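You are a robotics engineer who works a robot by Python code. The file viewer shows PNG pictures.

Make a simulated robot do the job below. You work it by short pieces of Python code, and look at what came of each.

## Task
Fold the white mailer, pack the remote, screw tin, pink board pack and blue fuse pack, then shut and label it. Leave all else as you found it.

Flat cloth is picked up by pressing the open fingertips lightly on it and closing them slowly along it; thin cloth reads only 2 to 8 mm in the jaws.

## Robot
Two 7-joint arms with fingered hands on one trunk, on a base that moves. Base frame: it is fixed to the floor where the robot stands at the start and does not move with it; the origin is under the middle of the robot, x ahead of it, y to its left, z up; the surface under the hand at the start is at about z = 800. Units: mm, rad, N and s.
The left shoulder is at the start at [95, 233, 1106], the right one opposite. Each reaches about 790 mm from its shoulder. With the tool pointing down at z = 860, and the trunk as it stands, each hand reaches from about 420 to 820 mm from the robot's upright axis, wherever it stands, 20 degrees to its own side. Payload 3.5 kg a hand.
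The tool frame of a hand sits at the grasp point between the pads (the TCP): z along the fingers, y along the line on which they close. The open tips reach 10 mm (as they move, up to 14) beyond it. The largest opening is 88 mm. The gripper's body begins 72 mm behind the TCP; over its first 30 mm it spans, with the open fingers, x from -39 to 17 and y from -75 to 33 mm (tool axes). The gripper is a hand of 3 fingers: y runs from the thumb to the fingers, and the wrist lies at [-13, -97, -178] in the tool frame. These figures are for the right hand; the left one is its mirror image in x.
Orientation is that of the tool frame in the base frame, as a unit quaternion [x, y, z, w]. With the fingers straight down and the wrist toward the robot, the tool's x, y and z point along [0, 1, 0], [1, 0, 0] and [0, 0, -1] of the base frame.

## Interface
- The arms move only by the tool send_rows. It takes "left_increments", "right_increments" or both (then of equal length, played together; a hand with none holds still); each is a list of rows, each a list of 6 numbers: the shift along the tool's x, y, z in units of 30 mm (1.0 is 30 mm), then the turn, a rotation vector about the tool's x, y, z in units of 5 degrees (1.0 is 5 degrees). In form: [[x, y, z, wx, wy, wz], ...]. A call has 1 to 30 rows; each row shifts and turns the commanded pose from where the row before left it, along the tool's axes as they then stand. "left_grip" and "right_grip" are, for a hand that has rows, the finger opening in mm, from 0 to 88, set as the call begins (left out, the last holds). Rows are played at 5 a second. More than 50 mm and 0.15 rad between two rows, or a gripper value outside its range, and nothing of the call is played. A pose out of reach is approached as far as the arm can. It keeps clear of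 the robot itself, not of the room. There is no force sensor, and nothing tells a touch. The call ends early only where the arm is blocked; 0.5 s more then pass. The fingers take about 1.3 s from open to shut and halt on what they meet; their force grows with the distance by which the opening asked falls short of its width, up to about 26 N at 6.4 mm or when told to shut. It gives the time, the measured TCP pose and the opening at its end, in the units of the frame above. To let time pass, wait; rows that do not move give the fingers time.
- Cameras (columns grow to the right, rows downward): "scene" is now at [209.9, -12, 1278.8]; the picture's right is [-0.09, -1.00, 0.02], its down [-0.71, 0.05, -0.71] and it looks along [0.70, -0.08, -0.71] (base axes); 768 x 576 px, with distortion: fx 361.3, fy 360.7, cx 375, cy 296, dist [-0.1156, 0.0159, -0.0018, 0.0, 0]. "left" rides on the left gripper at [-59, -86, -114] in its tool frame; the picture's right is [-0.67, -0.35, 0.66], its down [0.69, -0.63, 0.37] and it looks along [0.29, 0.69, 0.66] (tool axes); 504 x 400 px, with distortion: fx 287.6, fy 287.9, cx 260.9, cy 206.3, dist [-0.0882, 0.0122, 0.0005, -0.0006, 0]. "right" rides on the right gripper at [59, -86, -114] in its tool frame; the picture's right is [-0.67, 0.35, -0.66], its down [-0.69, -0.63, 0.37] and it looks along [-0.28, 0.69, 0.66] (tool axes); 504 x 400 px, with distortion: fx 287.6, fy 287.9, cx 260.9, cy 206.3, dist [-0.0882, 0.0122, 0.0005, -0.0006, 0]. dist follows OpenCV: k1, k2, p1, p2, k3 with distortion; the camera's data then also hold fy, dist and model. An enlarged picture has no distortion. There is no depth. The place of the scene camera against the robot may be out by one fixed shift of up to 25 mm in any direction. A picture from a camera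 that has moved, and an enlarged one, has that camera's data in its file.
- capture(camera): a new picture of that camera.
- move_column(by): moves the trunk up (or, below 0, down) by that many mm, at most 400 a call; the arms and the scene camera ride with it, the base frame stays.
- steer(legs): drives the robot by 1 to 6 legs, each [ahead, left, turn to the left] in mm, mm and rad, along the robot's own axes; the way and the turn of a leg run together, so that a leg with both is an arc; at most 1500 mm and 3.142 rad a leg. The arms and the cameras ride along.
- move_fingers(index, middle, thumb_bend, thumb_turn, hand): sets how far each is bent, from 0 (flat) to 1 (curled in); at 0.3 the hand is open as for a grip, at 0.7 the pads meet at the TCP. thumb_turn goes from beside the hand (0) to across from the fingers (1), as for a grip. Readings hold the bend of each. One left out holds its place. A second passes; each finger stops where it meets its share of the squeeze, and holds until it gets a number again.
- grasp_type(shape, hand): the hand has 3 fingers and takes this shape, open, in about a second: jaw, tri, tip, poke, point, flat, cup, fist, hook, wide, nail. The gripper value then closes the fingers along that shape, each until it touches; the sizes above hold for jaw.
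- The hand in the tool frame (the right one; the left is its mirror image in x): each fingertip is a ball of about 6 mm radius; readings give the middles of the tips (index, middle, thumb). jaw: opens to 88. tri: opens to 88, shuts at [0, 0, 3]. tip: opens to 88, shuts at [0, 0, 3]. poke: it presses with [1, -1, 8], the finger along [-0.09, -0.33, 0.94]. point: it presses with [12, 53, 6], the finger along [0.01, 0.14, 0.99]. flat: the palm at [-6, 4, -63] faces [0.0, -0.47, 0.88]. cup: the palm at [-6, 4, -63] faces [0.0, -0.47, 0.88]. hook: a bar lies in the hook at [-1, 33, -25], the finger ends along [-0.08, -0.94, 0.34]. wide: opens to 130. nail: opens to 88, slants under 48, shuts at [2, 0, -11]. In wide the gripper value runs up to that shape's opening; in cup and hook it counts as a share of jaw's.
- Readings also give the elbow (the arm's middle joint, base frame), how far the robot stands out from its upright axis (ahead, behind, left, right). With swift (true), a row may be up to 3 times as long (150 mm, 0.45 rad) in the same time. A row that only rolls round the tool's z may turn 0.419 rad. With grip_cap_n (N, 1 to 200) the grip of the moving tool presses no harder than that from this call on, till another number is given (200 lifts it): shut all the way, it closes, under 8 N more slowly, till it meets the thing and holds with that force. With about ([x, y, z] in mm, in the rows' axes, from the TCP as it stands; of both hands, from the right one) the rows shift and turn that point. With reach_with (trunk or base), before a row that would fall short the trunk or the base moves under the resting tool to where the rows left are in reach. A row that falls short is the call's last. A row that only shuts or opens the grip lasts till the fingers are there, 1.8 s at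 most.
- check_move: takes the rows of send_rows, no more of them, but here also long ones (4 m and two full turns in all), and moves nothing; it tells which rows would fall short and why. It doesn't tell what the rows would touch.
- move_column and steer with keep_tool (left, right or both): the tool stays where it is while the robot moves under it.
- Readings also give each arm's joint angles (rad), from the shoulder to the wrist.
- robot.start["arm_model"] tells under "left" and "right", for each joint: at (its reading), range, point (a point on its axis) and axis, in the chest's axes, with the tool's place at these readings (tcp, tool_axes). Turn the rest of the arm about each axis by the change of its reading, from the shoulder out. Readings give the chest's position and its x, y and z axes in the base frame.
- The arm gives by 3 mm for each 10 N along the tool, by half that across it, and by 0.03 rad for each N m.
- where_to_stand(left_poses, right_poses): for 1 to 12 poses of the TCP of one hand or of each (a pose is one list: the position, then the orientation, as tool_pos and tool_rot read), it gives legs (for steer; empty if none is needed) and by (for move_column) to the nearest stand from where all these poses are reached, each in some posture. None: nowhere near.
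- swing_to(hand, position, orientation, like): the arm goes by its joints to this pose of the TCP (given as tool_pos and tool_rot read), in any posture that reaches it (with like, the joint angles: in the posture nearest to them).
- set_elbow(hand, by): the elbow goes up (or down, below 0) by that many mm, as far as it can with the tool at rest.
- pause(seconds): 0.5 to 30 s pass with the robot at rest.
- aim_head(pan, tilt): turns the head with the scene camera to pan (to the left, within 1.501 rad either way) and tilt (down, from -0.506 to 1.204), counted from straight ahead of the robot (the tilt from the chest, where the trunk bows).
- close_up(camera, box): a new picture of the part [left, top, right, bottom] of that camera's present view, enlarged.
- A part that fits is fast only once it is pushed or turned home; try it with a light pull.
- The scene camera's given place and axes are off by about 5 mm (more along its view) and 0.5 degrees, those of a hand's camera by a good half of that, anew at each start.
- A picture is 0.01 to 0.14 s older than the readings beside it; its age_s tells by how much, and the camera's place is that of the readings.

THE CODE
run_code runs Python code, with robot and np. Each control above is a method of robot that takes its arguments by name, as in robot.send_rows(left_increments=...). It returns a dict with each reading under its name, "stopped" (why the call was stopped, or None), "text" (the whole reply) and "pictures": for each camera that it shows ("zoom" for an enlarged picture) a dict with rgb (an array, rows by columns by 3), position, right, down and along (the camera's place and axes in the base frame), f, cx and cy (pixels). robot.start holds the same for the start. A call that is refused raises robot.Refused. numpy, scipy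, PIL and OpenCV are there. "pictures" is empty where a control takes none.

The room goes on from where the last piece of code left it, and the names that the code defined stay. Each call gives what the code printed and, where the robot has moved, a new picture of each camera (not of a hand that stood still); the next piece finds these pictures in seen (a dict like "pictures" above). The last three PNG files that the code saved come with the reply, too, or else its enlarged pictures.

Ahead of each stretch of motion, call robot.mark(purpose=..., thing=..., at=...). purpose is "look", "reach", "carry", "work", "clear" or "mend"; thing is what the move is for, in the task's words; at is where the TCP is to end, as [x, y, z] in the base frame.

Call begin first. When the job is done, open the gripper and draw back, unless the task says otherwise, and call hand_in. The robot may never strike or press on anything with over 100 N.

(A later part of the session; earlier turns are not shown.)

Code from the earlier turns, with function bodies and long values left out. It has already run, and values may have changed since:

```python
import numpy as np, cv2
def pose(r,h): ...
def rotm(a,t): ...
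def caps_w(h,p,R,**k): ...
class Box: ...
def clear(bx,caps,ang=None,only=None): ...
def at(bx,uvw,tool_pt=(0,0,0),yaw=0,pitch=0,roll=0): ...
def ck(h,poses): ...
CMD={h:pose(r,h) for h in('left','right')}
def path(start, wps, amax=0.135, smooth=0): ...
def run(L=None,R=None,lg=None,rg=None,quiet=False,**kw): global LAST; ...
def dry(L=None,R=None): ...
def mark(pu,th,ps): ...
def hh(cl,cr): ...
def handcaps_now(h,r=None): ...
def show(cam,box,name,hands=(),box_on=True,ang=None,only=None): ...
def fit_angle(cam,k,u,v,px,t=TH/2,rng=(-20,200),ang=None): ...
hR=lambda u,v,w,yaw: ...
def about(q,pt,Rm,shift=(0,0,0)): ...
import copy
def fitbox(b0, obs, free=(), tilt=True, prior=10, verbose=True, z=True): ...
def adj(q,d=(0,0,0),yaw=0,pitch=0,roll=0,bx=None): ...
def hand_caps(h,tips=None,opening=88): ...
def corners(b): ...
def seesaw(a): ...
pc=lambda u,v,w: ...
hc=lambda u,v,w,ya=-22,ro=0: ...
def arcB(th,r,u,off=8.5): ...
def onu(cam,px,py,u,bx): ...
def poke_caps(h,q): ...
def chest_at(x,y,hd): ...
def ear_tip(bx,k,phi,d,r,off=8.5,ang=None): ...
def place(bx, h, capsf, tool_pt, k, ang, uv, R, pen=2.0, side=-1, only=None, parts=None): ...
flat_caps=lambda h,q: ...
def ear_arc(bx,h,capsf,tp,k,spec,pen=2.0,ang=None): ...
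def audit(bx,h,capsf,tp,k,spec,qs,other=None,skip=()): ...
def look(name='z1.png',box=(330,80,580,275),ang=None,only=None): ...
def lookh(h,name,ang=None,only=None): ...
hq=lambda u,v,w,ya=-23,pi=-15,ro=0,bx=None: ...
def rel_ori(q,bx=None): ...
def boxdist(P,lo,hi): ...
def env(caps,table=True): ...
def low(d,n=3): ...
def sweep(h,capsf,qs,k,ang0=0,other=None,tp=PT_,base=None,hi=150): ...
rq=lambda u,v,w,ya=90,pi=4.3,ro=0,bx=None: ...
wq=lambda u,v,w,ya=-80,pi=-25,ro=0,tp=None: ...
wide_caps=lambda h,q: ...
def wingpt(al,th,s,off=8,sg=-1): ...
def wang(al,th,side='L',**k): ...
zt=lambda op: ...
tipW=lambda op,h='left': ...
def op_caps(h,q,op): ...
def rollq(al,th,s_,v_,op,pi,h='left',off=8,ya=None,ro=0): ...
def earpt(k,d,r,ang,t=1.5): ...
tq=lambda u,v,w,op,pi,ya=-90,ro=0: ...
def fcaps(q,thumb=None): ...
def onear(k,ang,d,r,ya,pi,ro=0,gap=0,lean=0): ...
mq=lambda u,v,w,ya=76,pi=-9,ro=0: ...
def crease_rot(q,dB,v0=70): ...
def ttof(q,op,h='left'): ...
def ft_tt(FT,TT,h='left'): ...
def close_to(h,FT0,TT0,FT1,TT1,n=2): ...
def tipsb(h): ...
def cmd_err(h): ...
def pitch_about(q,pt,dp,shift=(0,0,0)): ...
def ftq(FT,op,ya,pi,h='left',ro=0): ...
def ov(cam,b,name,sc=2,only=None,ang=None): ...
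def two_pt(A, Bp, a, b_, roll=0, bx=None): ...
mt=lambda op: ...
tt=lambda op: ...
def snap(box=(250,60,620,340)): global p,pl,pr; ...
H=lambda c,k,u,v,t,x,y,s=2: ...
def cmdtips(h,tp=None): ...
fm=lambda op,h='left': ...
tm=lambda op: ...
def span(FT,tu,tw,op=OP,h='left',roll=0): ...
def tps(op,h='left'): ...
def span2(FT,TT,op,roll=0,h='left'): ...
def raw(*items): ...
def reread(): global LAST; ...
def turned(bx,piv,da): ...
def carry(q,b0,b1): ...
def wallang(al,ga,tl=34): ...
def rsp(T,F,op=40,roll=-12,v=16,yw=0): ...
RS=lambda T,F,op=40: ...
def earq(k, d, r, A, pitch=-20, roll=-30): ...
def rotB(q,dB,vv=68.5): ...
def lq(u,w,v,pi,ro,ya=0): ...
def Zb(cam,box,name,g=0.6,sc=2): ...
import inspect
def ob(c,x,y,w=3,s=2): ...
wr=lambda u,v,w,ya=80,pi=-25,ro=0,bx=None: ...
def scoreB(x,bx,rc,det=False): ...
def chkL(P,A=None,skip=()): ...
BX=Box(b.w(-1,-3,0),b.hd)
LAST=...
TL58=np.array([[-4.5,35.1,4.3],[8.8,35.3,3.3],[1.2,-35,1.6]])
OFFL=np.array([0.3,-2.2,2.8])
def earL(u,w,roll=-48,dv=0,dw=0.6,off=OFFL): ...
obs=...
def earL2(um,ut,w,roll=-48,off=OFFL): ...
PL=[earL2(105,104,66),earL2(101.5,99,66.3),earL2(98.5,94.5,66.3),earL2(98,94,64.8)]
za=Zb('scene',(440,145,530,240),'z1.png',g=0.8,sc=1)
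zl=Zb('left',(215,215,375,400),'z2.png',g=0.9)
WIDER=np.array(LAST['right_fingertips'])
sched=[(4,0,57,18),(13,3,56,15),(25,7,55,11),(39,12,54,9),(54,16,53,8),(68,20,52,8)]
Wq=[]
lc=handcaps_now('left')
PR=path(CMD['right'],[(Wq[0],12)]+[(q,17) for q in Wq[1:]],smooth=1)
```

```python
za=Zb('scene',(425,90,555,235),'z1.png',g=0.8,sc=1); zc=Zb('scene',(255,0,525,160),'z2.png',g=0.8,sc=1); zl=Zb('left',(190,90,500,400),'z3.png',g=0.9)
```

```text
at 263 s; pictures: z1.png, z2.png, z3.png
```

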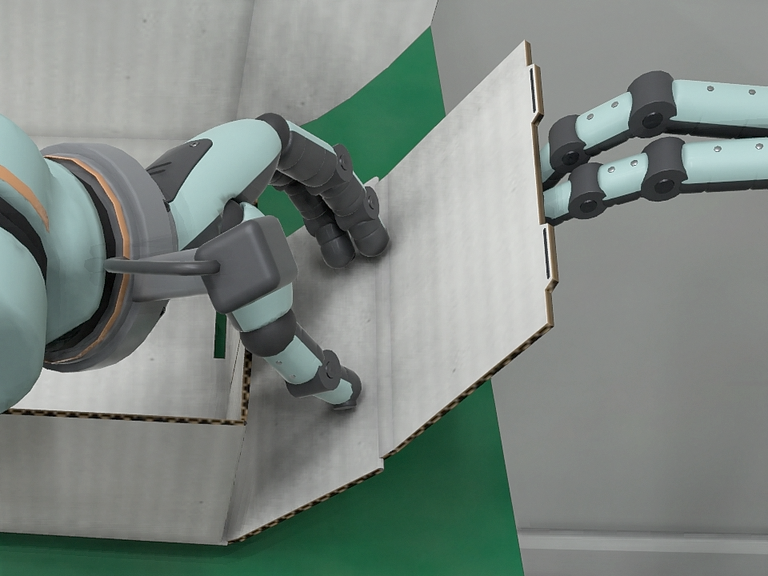

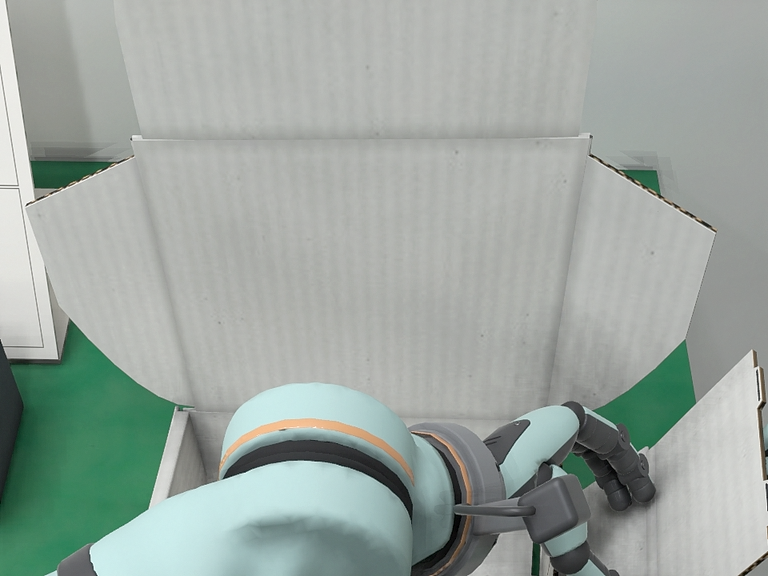

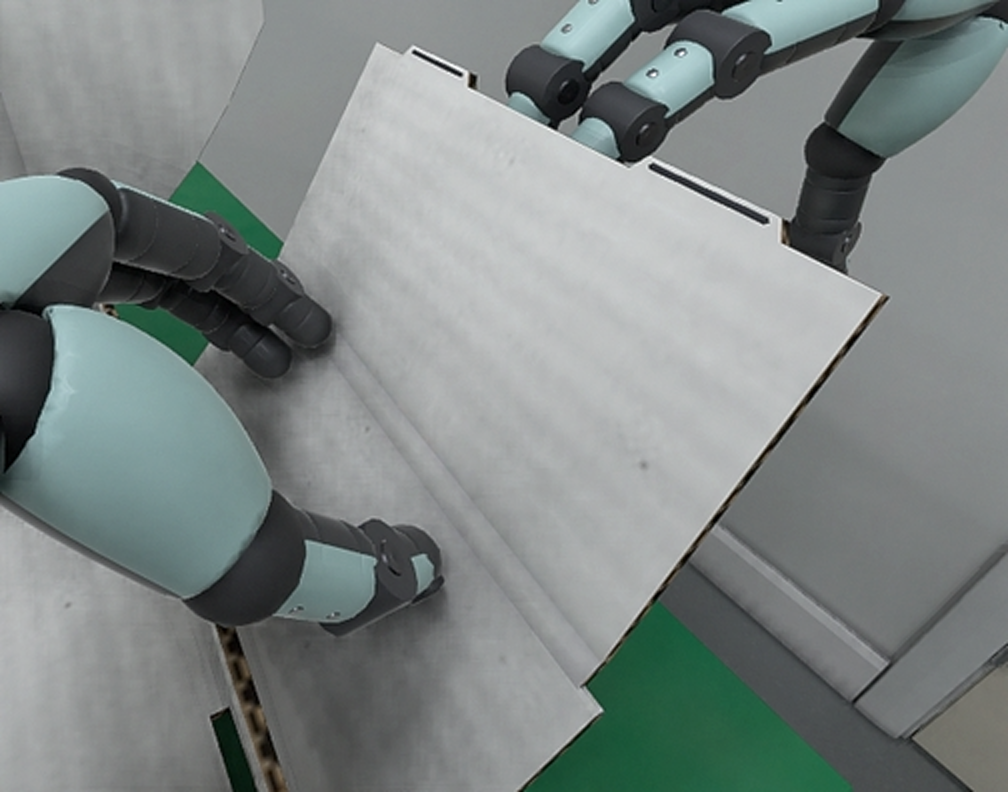

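```python
b0=Box(BX.w(-38,0,0),BX.hd); b0.ang=wang(48,14,'R',eFR=87,eBR=87)
obs=[H(za,'base',102,22.3,3,219,359,1),H(za,'F',105,-138,1.5,243,421,1),H(za,'oR',108,-70.3,1.5,226,543,1),H(za,'oR',178.8,-70.3,1.5,383,469,1),H(za,'oR',178.8,70.3,3,376,177,1),H(za,'iR',251.6,-63.3,1.5,552,326,1),H(za,'iR',251.6,63.3,3,525,41,1),
H(zc,'lid',-98,272,1.5,134,137,1),H(zc,'lid',98,272,1.5,590,136,1),H(zc,'B',-105,138,1.5,177,408,1),H(zc,'dL',-158,245,1.5,28,205,1),H(zc,'dR',158,245,1.5,716,232,1)]
b=fitbox(b0,obs,free=('F','B','oR','tR','iR','lid','dL','dR'),tilt=True,z=True,prior=8)
obs2=[H(zl,'base',102,-22.3,3,219,713),H(zl,'iR',251.6,63.3,3,377,43),H(zl,'iR',251.6,-63.3,3,883,294),H(zl,'oR',178.8,-70.3,3,601,711)]
b2=fitbox(b,obs+obs2,free=('F','B','oR','tR','iR','lid','dL','dR'),tilt=True,z=True,prior=8)
for bb in (b,b2): print([bb.b(pose(LAST,h)[0]+pose(LAST,h)[1]@t) for h in('left','right') for t in LAST[h+'_fingertips']],low(clear(bb,handcaps_now('left')),3),low(clear(bb,handcaps_now('right')),1),bb.w(108,0,0),bb.w(-108,0,0))
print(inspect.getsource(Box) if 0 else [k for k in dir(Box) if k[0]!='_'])
```

```text
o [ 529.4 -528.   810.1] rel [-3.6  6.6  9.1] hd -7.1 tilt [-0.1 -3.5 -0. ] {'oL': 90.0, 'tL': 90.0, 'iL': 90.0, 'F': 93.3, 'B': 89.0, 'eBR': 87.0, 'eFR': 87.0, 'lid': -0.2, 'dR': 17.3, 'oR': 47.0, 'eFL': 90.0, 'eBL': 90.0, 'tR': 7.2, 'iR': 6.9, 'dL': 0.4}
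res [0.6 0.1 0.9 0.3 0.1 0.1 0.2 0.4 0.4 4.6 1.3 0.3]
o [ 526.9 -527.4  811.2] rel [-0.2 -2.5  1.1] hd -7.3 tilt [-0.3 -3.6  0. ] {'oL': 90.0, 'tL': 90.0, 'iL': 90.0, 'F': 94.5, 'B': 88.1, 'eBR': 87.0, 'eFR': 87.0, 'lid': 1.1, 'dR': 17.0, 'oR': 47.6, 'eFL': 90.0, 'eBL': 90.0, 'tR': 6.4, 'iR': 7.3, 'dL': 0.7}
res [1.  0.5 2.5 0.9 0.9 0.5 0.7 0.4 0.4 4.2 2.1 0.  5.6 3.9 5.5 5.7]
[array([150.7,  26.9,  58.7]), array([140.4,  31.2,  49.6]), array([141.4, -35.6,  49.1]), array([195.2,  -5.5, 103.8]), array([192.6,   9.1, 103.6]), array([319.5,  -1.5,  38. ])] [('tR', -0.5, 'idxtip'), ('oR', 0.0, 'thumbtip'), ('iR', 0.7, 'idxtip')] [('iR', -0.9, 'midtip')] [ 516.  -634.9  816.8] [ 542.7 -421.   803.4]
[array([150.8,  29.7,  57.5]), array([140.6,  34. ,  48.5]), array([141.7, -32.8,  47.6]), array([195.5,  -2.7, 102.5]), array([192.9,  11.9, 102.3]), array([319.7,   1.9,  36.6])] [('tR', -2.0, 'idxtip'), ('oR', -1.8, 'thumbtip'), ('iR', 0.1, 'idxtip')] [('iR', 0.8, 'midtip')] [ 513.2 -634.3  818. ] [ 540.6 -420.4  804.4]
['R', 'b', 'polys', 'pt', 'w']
at 263 s; pictures: none, as the robot has not moved
```

```python
bt=b2
BX=Box(np.array([527.5,-527.5,801.]),-7.2); BX.ang=dict(b.ang)
L0=CMD['left']
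back=lambda q,d,up=0:(q[0]-q[1][:,2]*d+[0,0,up],q[1])
LA=earL(8,8.7,-18,dw=0,off=np.array([0.5,-2,2.0]))
K=[back(L0,22,6),back(L0,52,10),earL(45,78,-30),earL(12,35,-19),adj(LA,(0,0,7)),adj(LA,(0,0,-4))]
PL=path(L0,[(K[0],16),(K[1],26),(K[2],34),(K[3],30),(K[4],16),(K[5],6)],smooth=1)
for i,q in enumerate(PL):
    c=caps_w('left',*q,tips=TL58); print(BX.b(q[0]+q[1]@TL58[1]),low(clear(bt if i<3 else BX,c),3))
R1=adj(CMD['right'],(-1,0,-16)); PR=[CMD['right']]+path(CMD['right'],[(R1,4)])
dry(L=PL,R=PR)
```

```text
[129.5  33.1  80.1] [('eFR', 5.2, 'thumb'), ('eBR', 6.8, 'mid'), ('iR', 10.9, 'idxtip')]
[117.8  32.8  93.9] [('eFR', 10.1, 'thumb'), ('eBR', 10.6, 'mid'), ('F', 18.4, 'thumb')]
[101.7  32.5 103.9] [('eBR', 14.4, 'midtip'), ('eFR', 15.6, 'thumbtip'), ('F', 23.4, 'thumb')]
[ 81.6  32.5 101.1] [('lid', 23.8, 'mid'), ('dR', 33.2, 'idxtip'), ('F', 33.9, 'thumbtip')]
[60.4 32.7 89. ] [('lid', 23.7, 'mid'), ('F', 25.8, 'thumb'), ('B', 35.3, 'midtip')]
[40.6 32.8 72.6] [('F', 17.9, 'thumb'), ('lid', 23.4, 'mid'), ('B', 29.8, 'mid')]
[24.2 32.8 52.9] [('F', 9.9, 'thumb'), ('lid', 23.0, 'mid'), ('B', 25.6, 'mid')]
[13.5 32.9 34. ] [('F', 10.9, 'thumb'), ('B', 22.5, 'mid'), ('lid', 22.9, 'mid')]
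[ 9.2 33.  20.3] [('base', 10.5, 'thumbtip'), ('F', 11.8, 'thumb'), ('B', 21.9, 'mid')]
[ 8.5 33.  12.3] [('base', 2.8, 'thumbtip'), ('F', 12.4, 'thumb'), ('B', 21.6, 'mid')]
[ 8.5 33.   6.7] [('base', -2.8, 'midtip'), ('F', 12.7, 'thumb'), ('B', 21.5, 'mid')]
11 rows; ['every row is in reach']
at 263 s; pictures: scene
```

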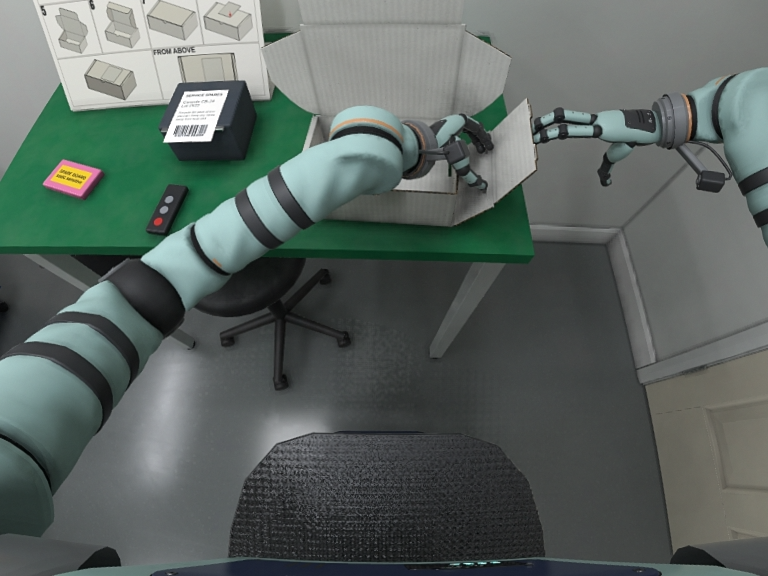

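```python
PL=[adj(q,(0,min(i,4)*0.8,0)) for i,q in enumerate(PL)]
PL[-1]=adj(PL[-1],(0,0,-1.5))
mark('mend','mailer slid: hold it by its floor',PL[-1])
run(L=PL,R=PR)
print(tipsb('left'),tipsb('right'))
BX.ang=wang(50,14,'R'); snap((340,70,640,295))
```

```text
left uvw [10.   1.2 13.3] err [-2.4  1.1  4.3] rot(deg) [-0.2 -0.1 -0.4] open 57.1 [0.43, 0.44, 0.45, 0.98] tips [[-5.3, 34.2, 5.1], [9.4, 35.4, 2.8], [-1.3, -34.6, 1.7]]
right uvw [245.1  -0.4  69.2] err [0.3 0.5 1. ] rot(deg) [ 0.2  0.  -0.5] open 130.0 [0.13, 0.15, 0.0, 1.0] tips [[4.4, 69.7, -11.5], [-8.9, 71.1, -10.8], [-0.3, -70.9, -13.1]]
t 265.7 stopped None chest [0.9, -523.8, 1095.8]
[[ 20.1  34.6  11.9]
 [  5.6  37.4   9.6]
 [  8.3 -33.3  10.3]] [[186.8  -4.6 109.1]
 [185.3   8.8 109.1]
 [314.9  -0.5  51.1]]
at 266 s; pictures: scene, right, left, z1.png, z2.png, z3.png
```

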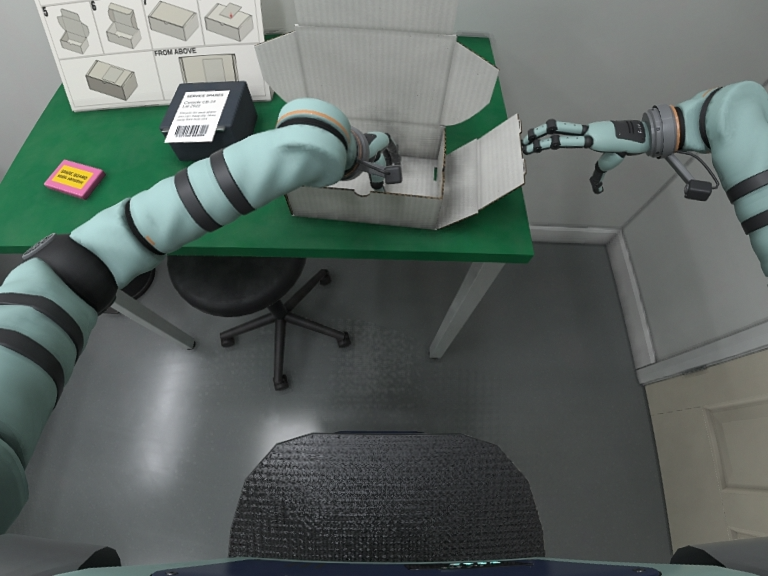

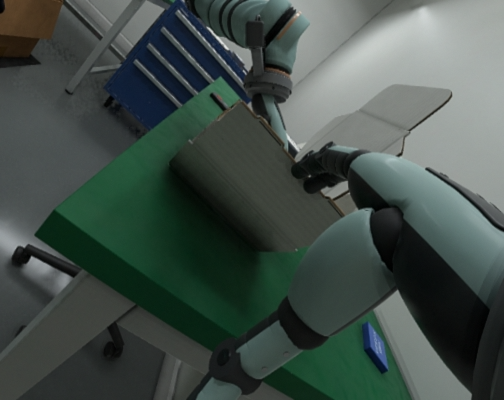

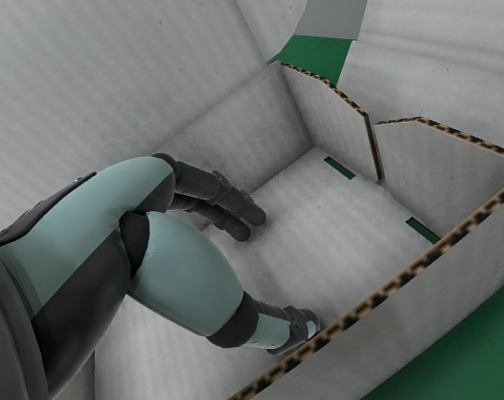

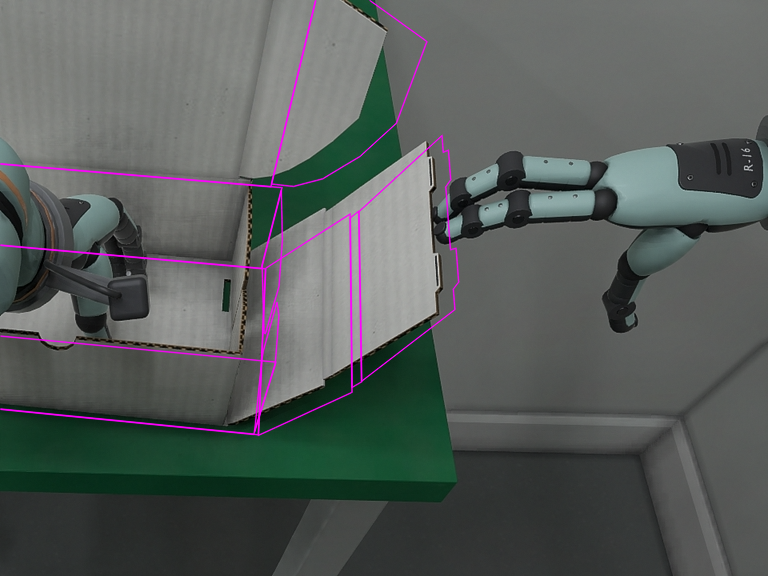

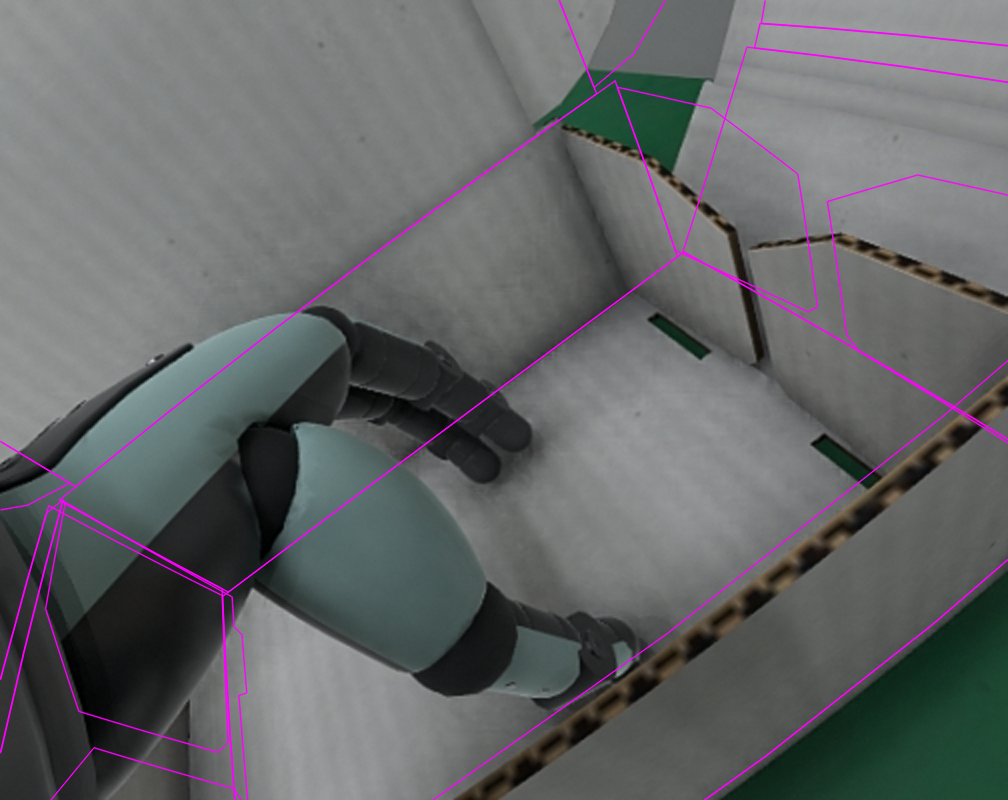

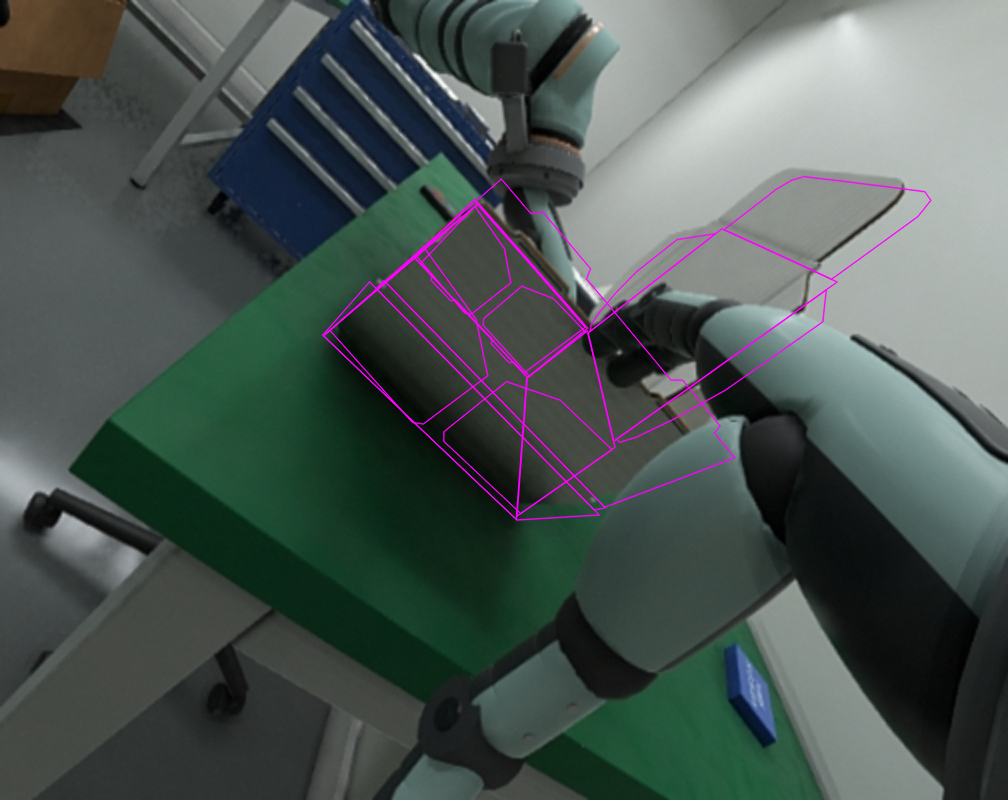

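```python
za=Zb('scene',(415,100,555,240),'z1.png',g=0.8,sc=1); zr=Zb('right',(260,130,360,220),'z2.png',g=0.7); zl=Zb('left',(250,20,504,260),'z3.png',g=0.9)
```

```text
at 266 s; pictures: z1.png, z2.png, z3.png
```

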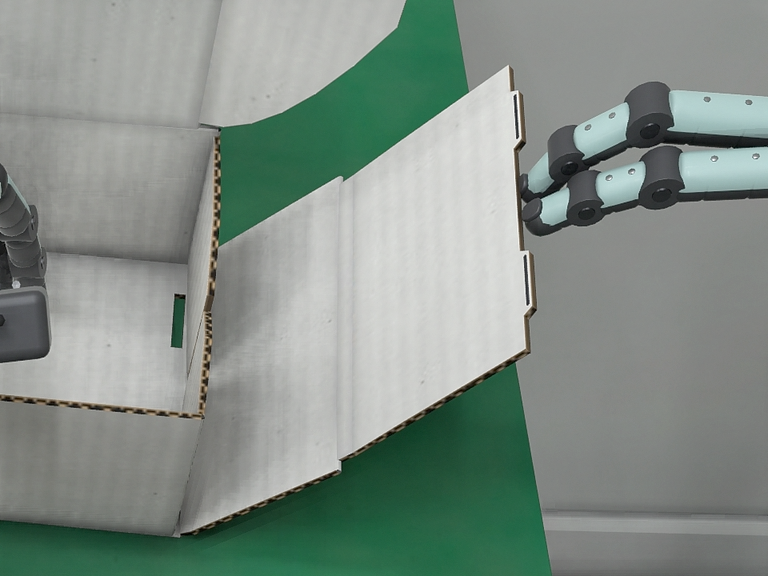

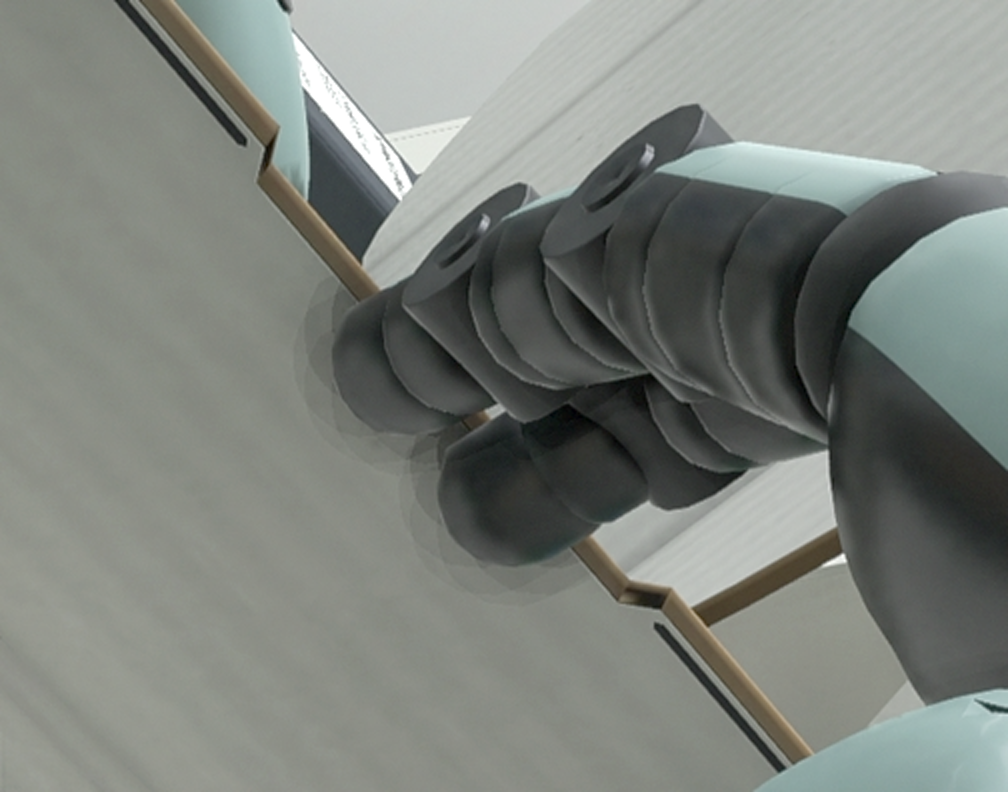

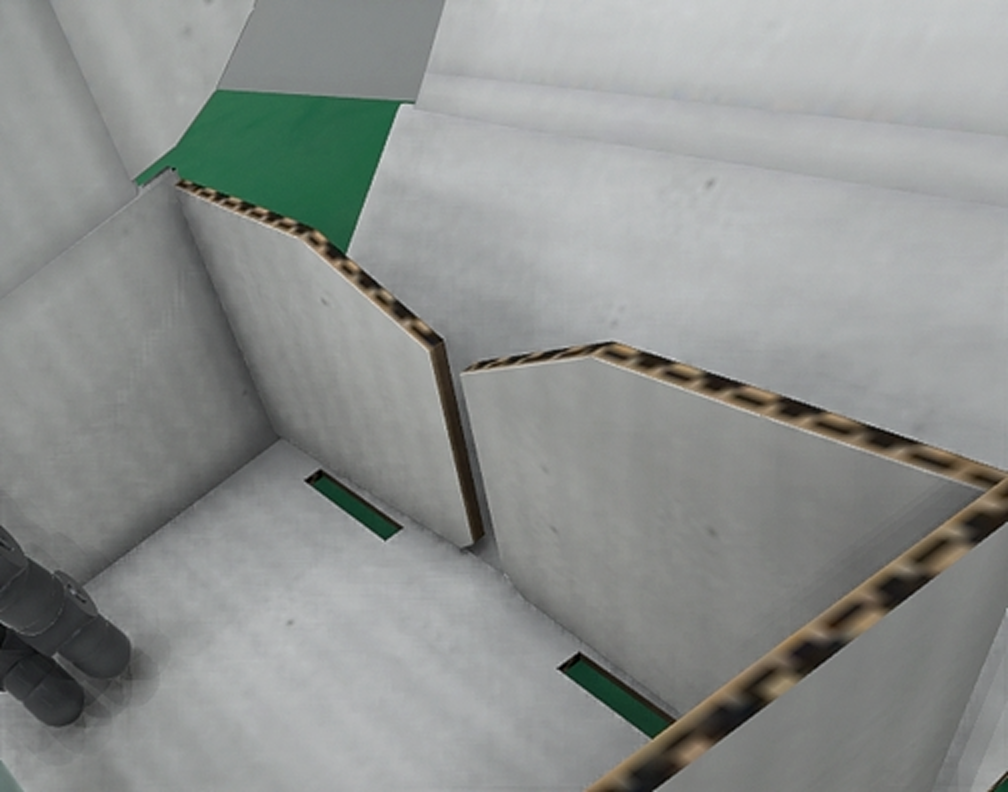

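```python
b0=Box(BX.w(-17,0,0),BX.hd); b0.ang=wang(46,14,'R',eFR=87,eBR=87)
obs=[H(za,'base',102,22.3,3,176,348,1),H(za,'base',102,51,3,180,294,1),H(za,'F',105,-138,1.5,202,415,1),H(za,'B',105,138,1.5,219,129,1),H(za,'oR',108,-70.3,1.5,180,535,1),H(za,'oR',178.8,-70.3,1.5,340,471,1),H(za,'oR',178.8,70.3,3,339,177,1),H(za,'iR',251.6,-63.3,1.5,528,352,1),H(za,'iR',251.6,63.3,3,508,66,1),H(za,'eBR',170.3,120.5,1.5,208,309,1)]
b=fitbox(b0,obs,free=('F','B','oR','tR','iR','eBR'),tilt=False,z=False,prior=8)
obs2=[H(zl,'base',102,-22.3,3,568,661),H(zl,'base',102,22.3,3,394,534),H(zl,'base',102,51,3,312,476),H(zl,'oR',178.8,70.3,3,399,105),H(zl,'eBR',170.3,120.5,1.5,438,345),H(zl,'eFR',170.3,-120.5,1.5,466,370),H(zl,'B',105,138,1.5,172,171)]
b2=fitbox(b,obs2,free=('F','B','oR','eBR','eFR'),tilt=False,z=False,prior=8)
BX=Box(b.w(-1.5,-3,0),b.hd); BX.ang=dict(b.ang)
print(tipsb('left'),tipsb('right'),low(clear(BX,handcaps_now('right')),1),rel_ori(CMD['right']))
lc=handcaps_now('left')
for al,th in ((90,80),(90,90),(90,100),(90,120),(90,140)): print(al,th,low(clear(BX,lc,wang(al,th,'R'),['iR']),1))
```

```text
o [ 534.4 -508.2  801. ] rel [-3.   4.5  0. ] hd -7.2 tilt [0. 0. 0.] {'oL': 90.0, 'tL': 90.0, 'iL': 90.0, 'F': 93.2, 'B': 93.0, 'eBR': 87.4, 'eFR': 87.0, 'lid': -0.2, 'dR': 17.3, 'oR': 45.8, 'eFL': 90.0, 'eBL': 90.0, 'tR': 4.0, 'iR': 4.0, 'dL': 0.4}
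res [0.5 0.2 0.2 4.  0.9 0.6 0.8 0.2 0.4 0.9]
o [ 529.8 -504.7  801. ] rel [-2.9 -5.   0. ] hd -7.4 tilt [0. 0. 0.] {'oL': 90.0, 'tL': 90.0, 'iL': 90.0, 'F': 88.5, 'B': 90.3, 'eBR': 86.3, 'eFR': 89.3, 'lid': -0.2, 'dR': 17.3, 'oR': 46.3, 'eFL': 90.0, 'eBL': 90.0, 'tR': 4.0, 'iR': 4.0, 'dL': 0.4}
res [0.1 0.2 0.4 0.6 0.  0.4 1.5]
[[ 41.6  33.2  11.9]
 [ 27.1  36.    9.6]
 [ 29.8 -34.8  10.3]] [[208.3  -5.9 109.1]
 [206.8   7.4 109.1]
 [336.4  -1.7  51.1]] [('iR', -0.9, 'midtip')] [ 90.2 -25.   -0. ]
90 80 [('iR', 9.4, 'palm')]
90 90 [('iR', 5.8, 'idx')]
90 100 [('iR', 1.8, 'idx')]
90 120 [('iR', 1.3, 'idx')]
90 140 [('iR', 9.5, 'idx')]
at 266 s; pictures: none, as the robot has not moved
```

```python
fR=lambda op: fm(op,'right')+[0,0,0.8]
def ftR(u,w,op,pi,v=0,ya=90,ro=0): return at(BX,(u,v,w),fR(op),ya,pi,ro)
def wp2(al,tl,psi,s,off=7.5):
    d=lambda a: np.array([np.cos(np.radians(a)),np.sin(np.radians(a))])
    return np.array([108,1.5])+69.2*d(al)+6.2*d(al+tl)+s*d(psi)+off*d(psi-90)
angR=lambda al,tl,psi:{**BX.ang,'oR':al,'tR':tl,'iR':psi-al-tl}
# left hand leans about its two tips
pL,RL=pose(LAST,'left'); tp=np.array(LAST['left_fingertips']); Pm=pL+RL@tp[1]; Pt=pL+RL@tp[2]; ax=(Pm-Pt)/np.linalg.norm(Pm-Pt)
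def leanL(d,up=0): M=rotm(ax,np.radians(d)); c=CMD['left']; return (Pm+M@(c[0]-Pm)+[0,0,up],M@c[1])
LL=leanL(-13,0.5); lc=caps_w('left',LL[0]+(pL-CMD['left'][0]),LL[1],tips=tp)
print(BX.b(LL[0]+LL[1]@[13,-97,-178]),low(clear(BX,lc,only=['F','oL','iL','lid','B']),2))
S1=[(48,4,56,62,130),(53,5,63,56,130),(62,7,76,53,130),(72,9,90,52,130),(81,11,103,52,130),(88,14,115,52,130)]
S2=[(90,19,127,51,117),(91,25,140,50,103),(91,30,153,48,90),(91,33,166,47,77),(91,34,179,46,64)]
S3=[(91,34,192,45,58),(91,34,205,45,52),(91,34,218,45,48)]
def show(S,pis):
    out=[]
    for (al,tl,psi,s,op),pi in zip(S,pis):
        u,w=wp2(al,tl,psi,s); q=ftR(u,w,op,pi); c=caps_w('right',*q,tips=tps(op,'right')); A=angR(al,tl,psi); out.append(q)
        print((al,psi,op),round(u),round(w),BX.b(q[0]+q[1]@tm(op)),low(clear(BX,c,A),3),hh(c,lc)[0],low(clear(BX,lc,A,['iR']),1)[0][1],low(env(c),1)[0][1])
    return out
P1=show(S1,[-25]*6); P2=show(S2,[-25]*5); P3=show(S3,[-24,-22,-19]); print(ck('right',P1+P2+P3))
```

```text
[ -76.  -102.2  148.5] [('F', 7.3, 'wrist'), ('B', 16.0, 'mid')]
(48, 56, 130) 199 105 [328.1  -2.2  47.7] [('iR', -0.7, 'idxtip'), ('tR', 56.1, 'idxtip'), ('dR', 56.5, 'midtip')] 170.5 117.0 85.1
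(53, 63, 130) 185 109 [314.1  -2.2  51.2] [('iR', -0.6, 'idxtip'), ('dR', 46.1, 'midtip'), ('tR', 50.1, 'idxtip')] 160.2 113.6 75.6
(62, 76, 130) 163 118 [291.9  -2.2  60.7] [('iR', -0.4, 'midtip'), ('dR', 32.8, 'mid'), ('tR', 47.2, 'idxtip')] 144.7 106.8 67.3
(72, 90, 130) 138 125 [266.9  -2.2  68.1] [('iR', -0.2, 'midtip'), ('dR', 26.8, 'mid'), ('tR', 46.2, 'idxtip')] 124.5 92.3 63.8
(81, 103, 130) 114 128 [243.3  -2.2  71.1] [('iR', -0.1, 'idxtip'), ('dR', 24.5, 'mid'), ('tR', 46.1, 'idxtip')] 106.6 68.2 64.6
(88, 115, 130) 94 127 [223.   -2.2  69.7] [('iR', 0.0, 'idxtip'), ('dR', 21.0, 'palm'), ('tR', 45.9, 'idxtip')] 87.8 49.2 63.2
(90, 127, 117) 81 122 [198.6  -2.2  70. ] [('iR', 0.1, 'midtip'), ('dR', 18.7, 'palm'), ('lid', 43.9, 'mid')] 74.2 38.9 63.5
(91, 140, 103) 71 114 [175.2  -2.2  68.2] [('iR', 0.1, 'idxtip'), ('dR', 17.9, 'palm'), ('lid', 42.9, 'mid')] 61.2 34.6 61.7
(91, 153, 90) 64 104 [157.1  -2.2  64.1] [('iR', 0.1, 'midtip'), ('dR', 17.5, 'palm'), ('tR', 41.1, 'idxtip')] 51.4 36.6 57.6
(91, 166, 77) 60 94 [140.6  -2.2  59.6] [('iR', -0.1, 'idxtip'), ('dR', 17.2, 'palm'), ('oR', 25.6, 'thumbtip')] 43.7 26.0 53.1
(91, 179, 64) 57 84 [126.6  -2.2  54.6] [('iR', -0.2, 'idxtip'), ('eFR', 11.4, 'thumbtip'), ('oR', 11.6, 'thumbtip')] 39.6 17.4 48.1
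(91, 192, 58) 58 74 [121.9  -2.2  48. ] [('iR', -0.4, 'idxtip'), ('eFR', 5.5, 'thumbtip'), ('oR', 6.7, 'thumbtip')] 38.4 9.8 41.5
(91, 205, 52) 59 64 [118.9  -2.2  42.3] [('iR', -0.6, 'idxtip'), ('eFR', 2.5, 'thumbtip'), ('oR', 3.6, 'thumbtip')] 36.6 7.1 35.8
(91, 218, 48) 63 54 [120.   -2.2  37.2] [('iR', -0.7, 'midtip'), ('eFR', 3.6, 'thumbtip'), ('oR', 4.6, 'thumbtip')] 35.1 7.1 30.7
every row is in reach
at 266 s; pictures: scene
```

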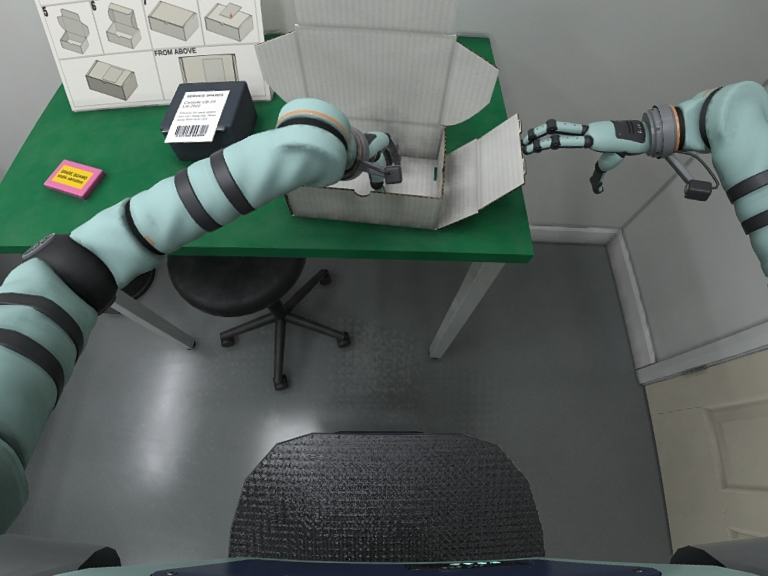

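```python
mark('work','mailer right wall up and inner panel over',P2[-1])
run(L=[leanL(-3.3),leanL(-6.6,.2),leanL(-10,.4),LL],R=P1[:2]+path(P1[1],[(q,19) for q in P1[2:]],smooth=1),quiet=True)
print(tipsb('left'),tipsb('right'))
if not LAST['stopped']:
    run(R=P2,rg=64)
    print(tipsb('left'),tipsb('right'))
BX.ang=angR(91,34,179); snap((340,90,560,255))
```

```text
[[ 42.2  33.3  15.1]
 [ 29.1  35.8   8.9]
 [ 30.4 -35.3   8.5]] [[ 95.7  -4.9 127.6]
 [ 96.1   8.2 127.2]
 [223.8  -0.7  69.6]]
left uvw [31.3 -1.2 14.7] err [-2.8  0.1  3.9] rot(deg) [-0.4 -0.  -0.2] open 58.9 [0.43, 0.44, 0.43, 0.99] tips [[-5.3, 34.2, 5.1], [9.3, 35.2, 3.8], [-1.2, -35.8, 2.7]]
right uvw [94.2 -0.6 73.7] err [0.6 1.6 1. ] rot(deg) [ 0.4 -0.2 -0.5] open 71.5 [0.4, 0.4, 0.36, 0.98] tips [[5.7, 38.3, 3.4], [-9.0, 39.3, 2.9], [-0.2, -41.4, 3.1]]
t 269.1 stopped None chest [2.4, -523.4, 1094.8]
[[ 41.1  32.3  15.7]
 [ 28.1  34.9   9.4]
 [ 30.9 -36.9  10.2]] [[ 58.   -6.1  86.6]
 [ 57.4   8.6  87.6]
 [130.5  -0.5  53.5]]
at 270 s; pictures: scene, right, left, z1.png, z2.png, z3.png
```

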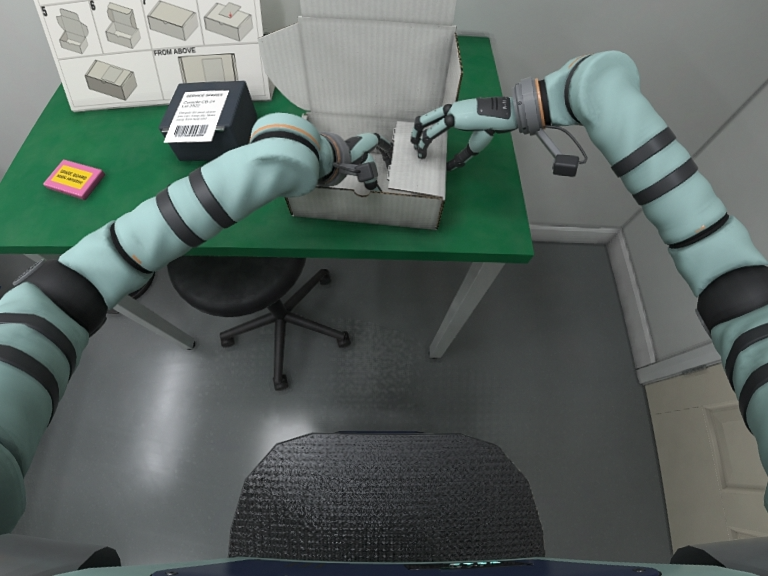

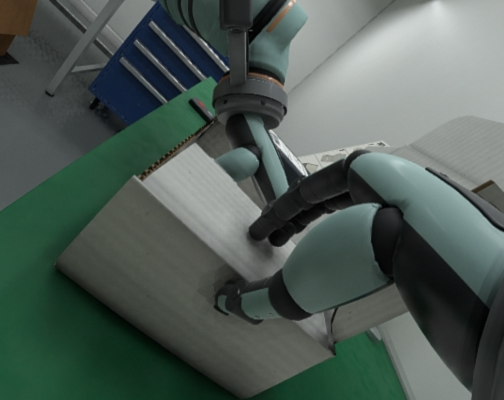

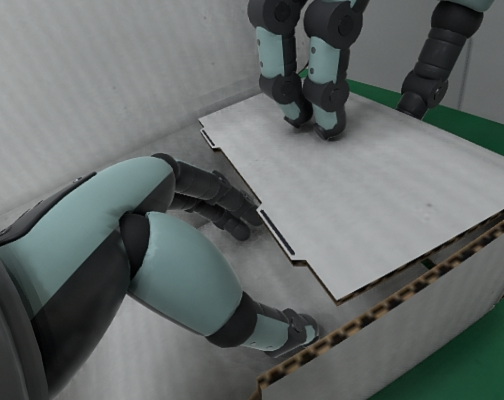

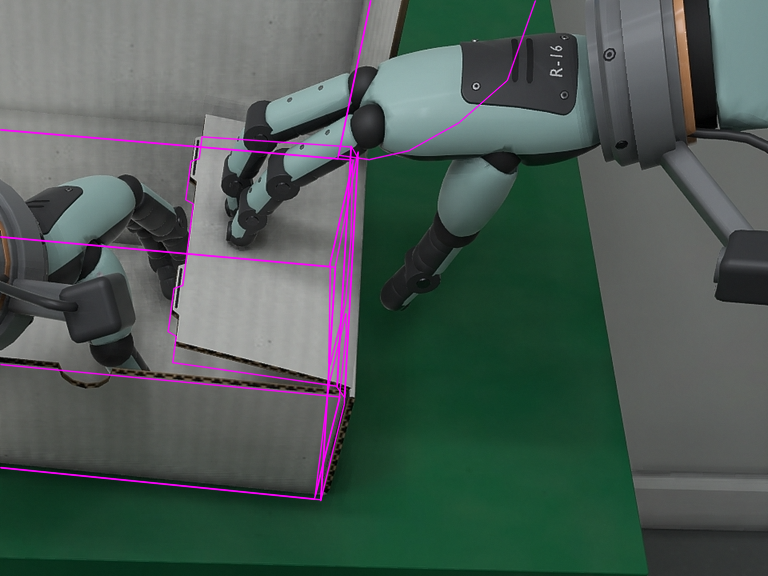

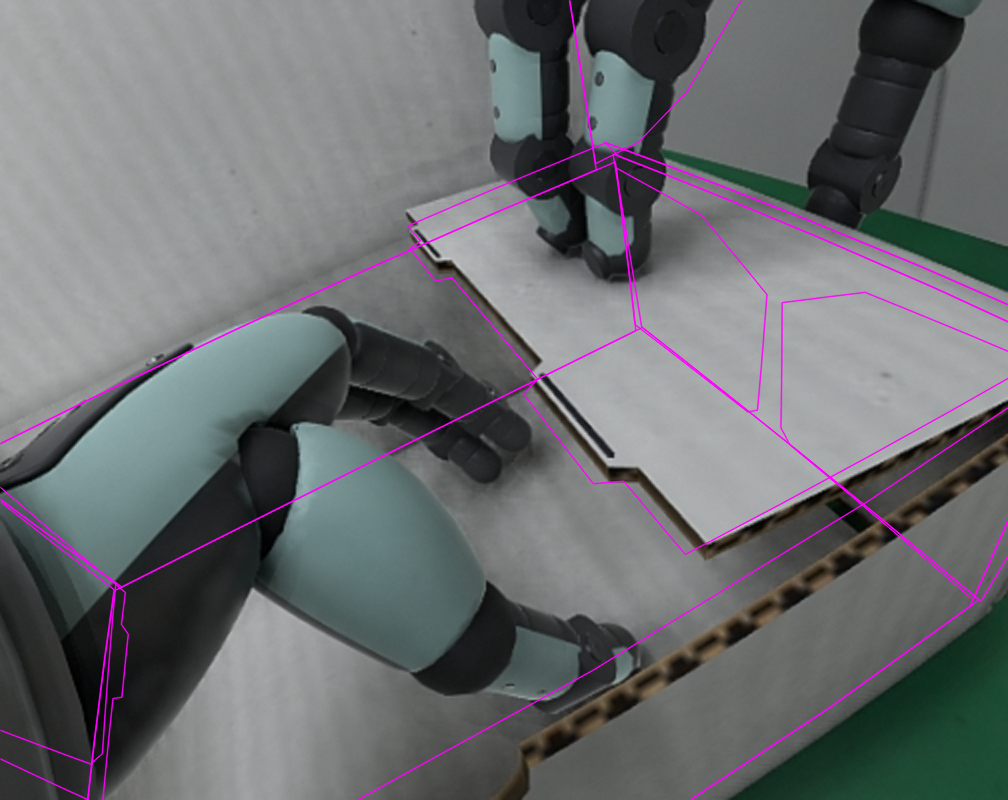

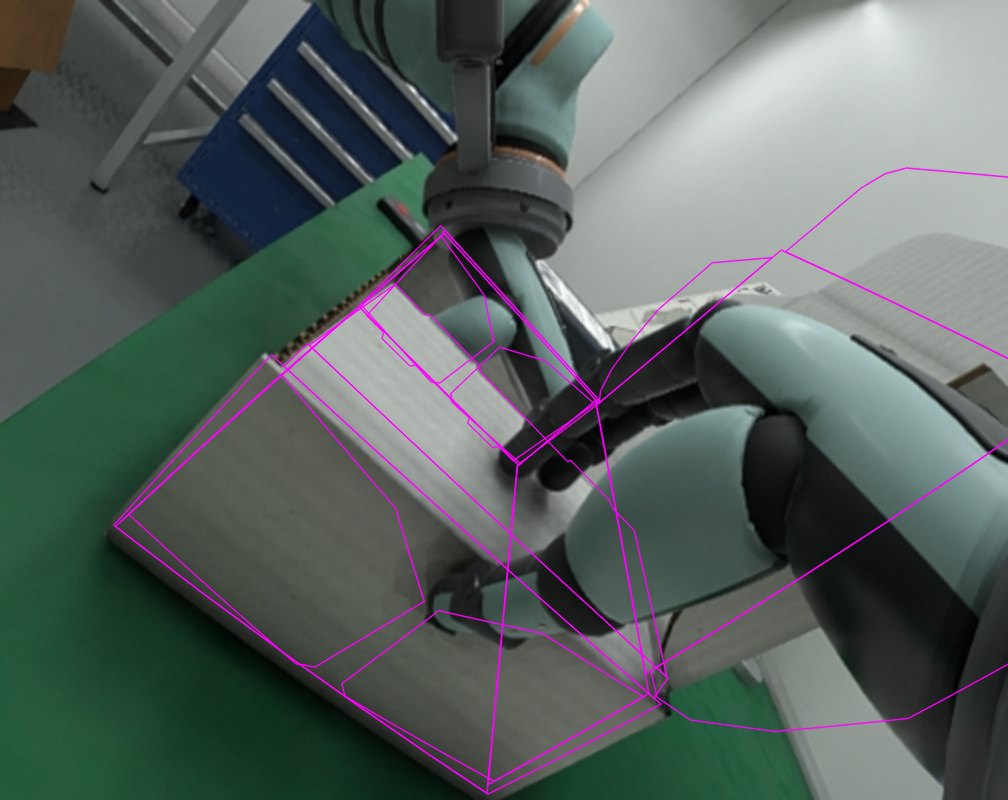

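```python
za=Zb('scene',(380,0,560,135),'z1.png',g=0.8,sc=1); zr=Zb('right',(290,200,504,400),'z2.png',g=0.6); zc=Zb('scene',(240,0,500,195),'z3.png',g=0.8,sc=1)
```

```text
at 270 s; pictures: z1.png, z2.png, z3.png
```

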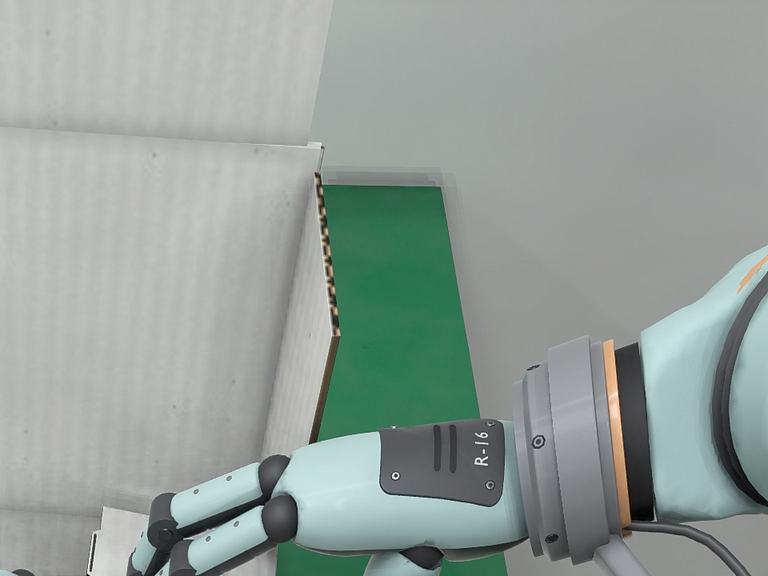

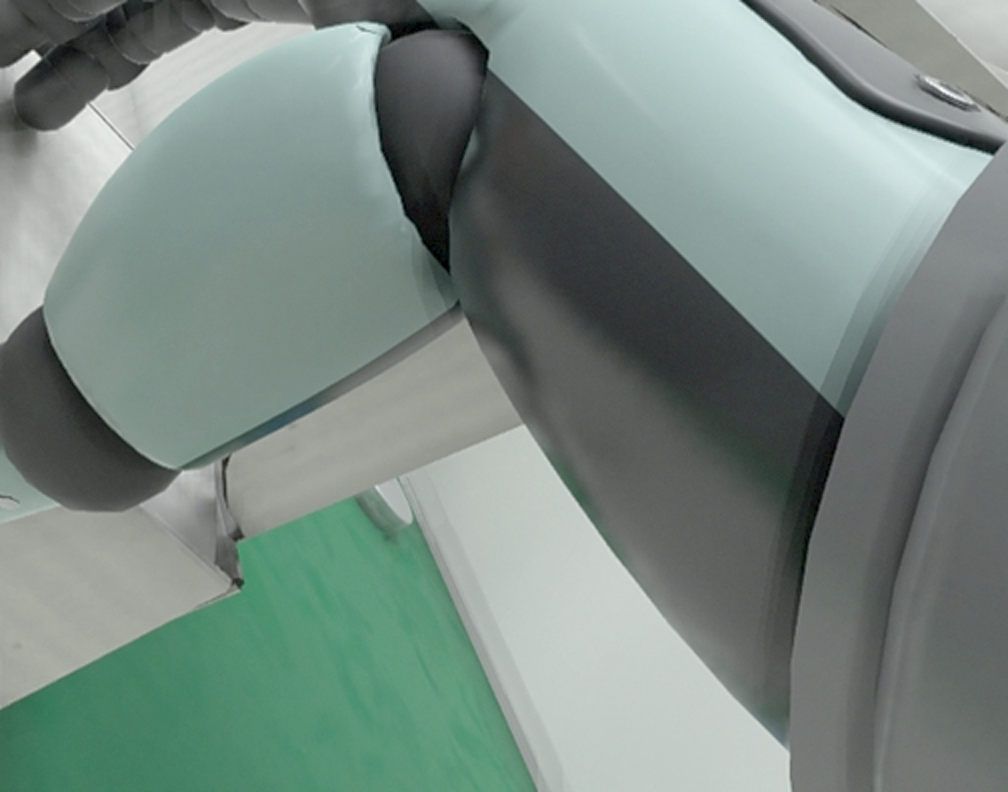

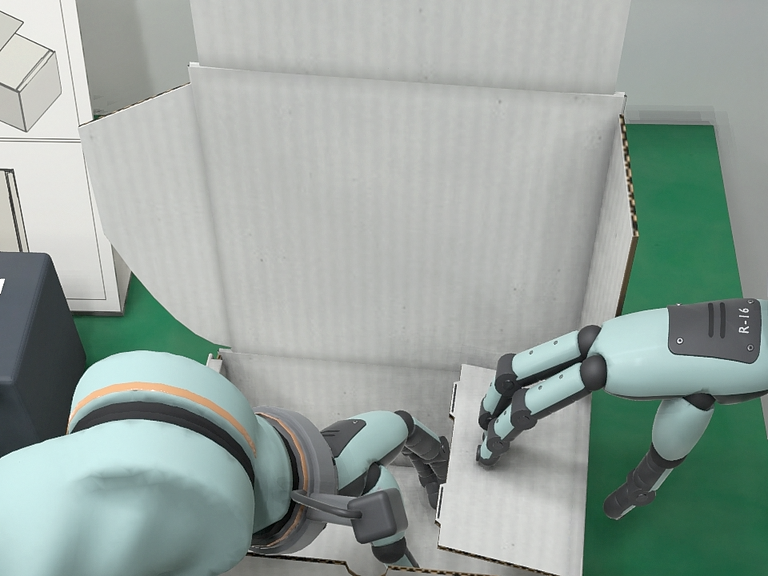

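```python
zd=Zb('scene',(400,160,470,235),'z1.png',g=0.8,sc=1); ze=Zb('scene',(290,95,340,135),'z2.png',g=0.8,sc=1)
obs=[H(zc,'lid',-98,272,1.5,192,65,1),H(zc,'lid',98,272,1.5,623,95,1),H(zc,'B',-105,138,1.5,219,352,1),H(zc,'dL',-158,245,1.5,80,128,1),H(zc,'dR',158,245,1.5,635,236,1),H(zc,'iR',251.6,63.3,0,462,365,1),H(zc,'iR',251.6,-63.3,0,441,549,1),H(zc,'oL',-177,70.5,1.5,210,356,1),H(zc,'lid',-98,140,1.5,230,347,1)]
b0=copy.deepcopy(BX); b0.ang.update(dR=85,lid=-10,B=88)
b=fitbox(b0,obs,free=('B','lid','dL','dR','iR'),tilt=False,z=False,prior=10)
print(low(clear(b,handcaps_now('right')),3))
zf=Zb('right',(310,315,360,365),'z3.png',g=0.6)
```

```text
o [ 535.7 -507.6  801. ] rel [0.8 4.2 0. ] hd -6.7 tilt [0. 0. 0.] {'oL': 90.0, 'tL': 90.0, 'iL': 90.0, 'F': 93.2, 'B': 83.9, 'eBR': 87.4, 'eFR': 87.0, 'lid': -1.7, 'dR': 79.7, 'oR': 91.0, 'eFL': 90.0, 'eBL': 90.0, 'tR': 34.0, 'iR': 50.5, 'dL': -1.0}
res [2.2 1.  1.3 0.  2.8 1.  1.9 1.8 1.5]
[('iR', -1.2, 'idxtip'), ('dR', 7.8, 'palm'), ('eFR', 13.7, 'thumbtip')]
at 270 s; pictures: z1.png, z2.png, z3.png
```

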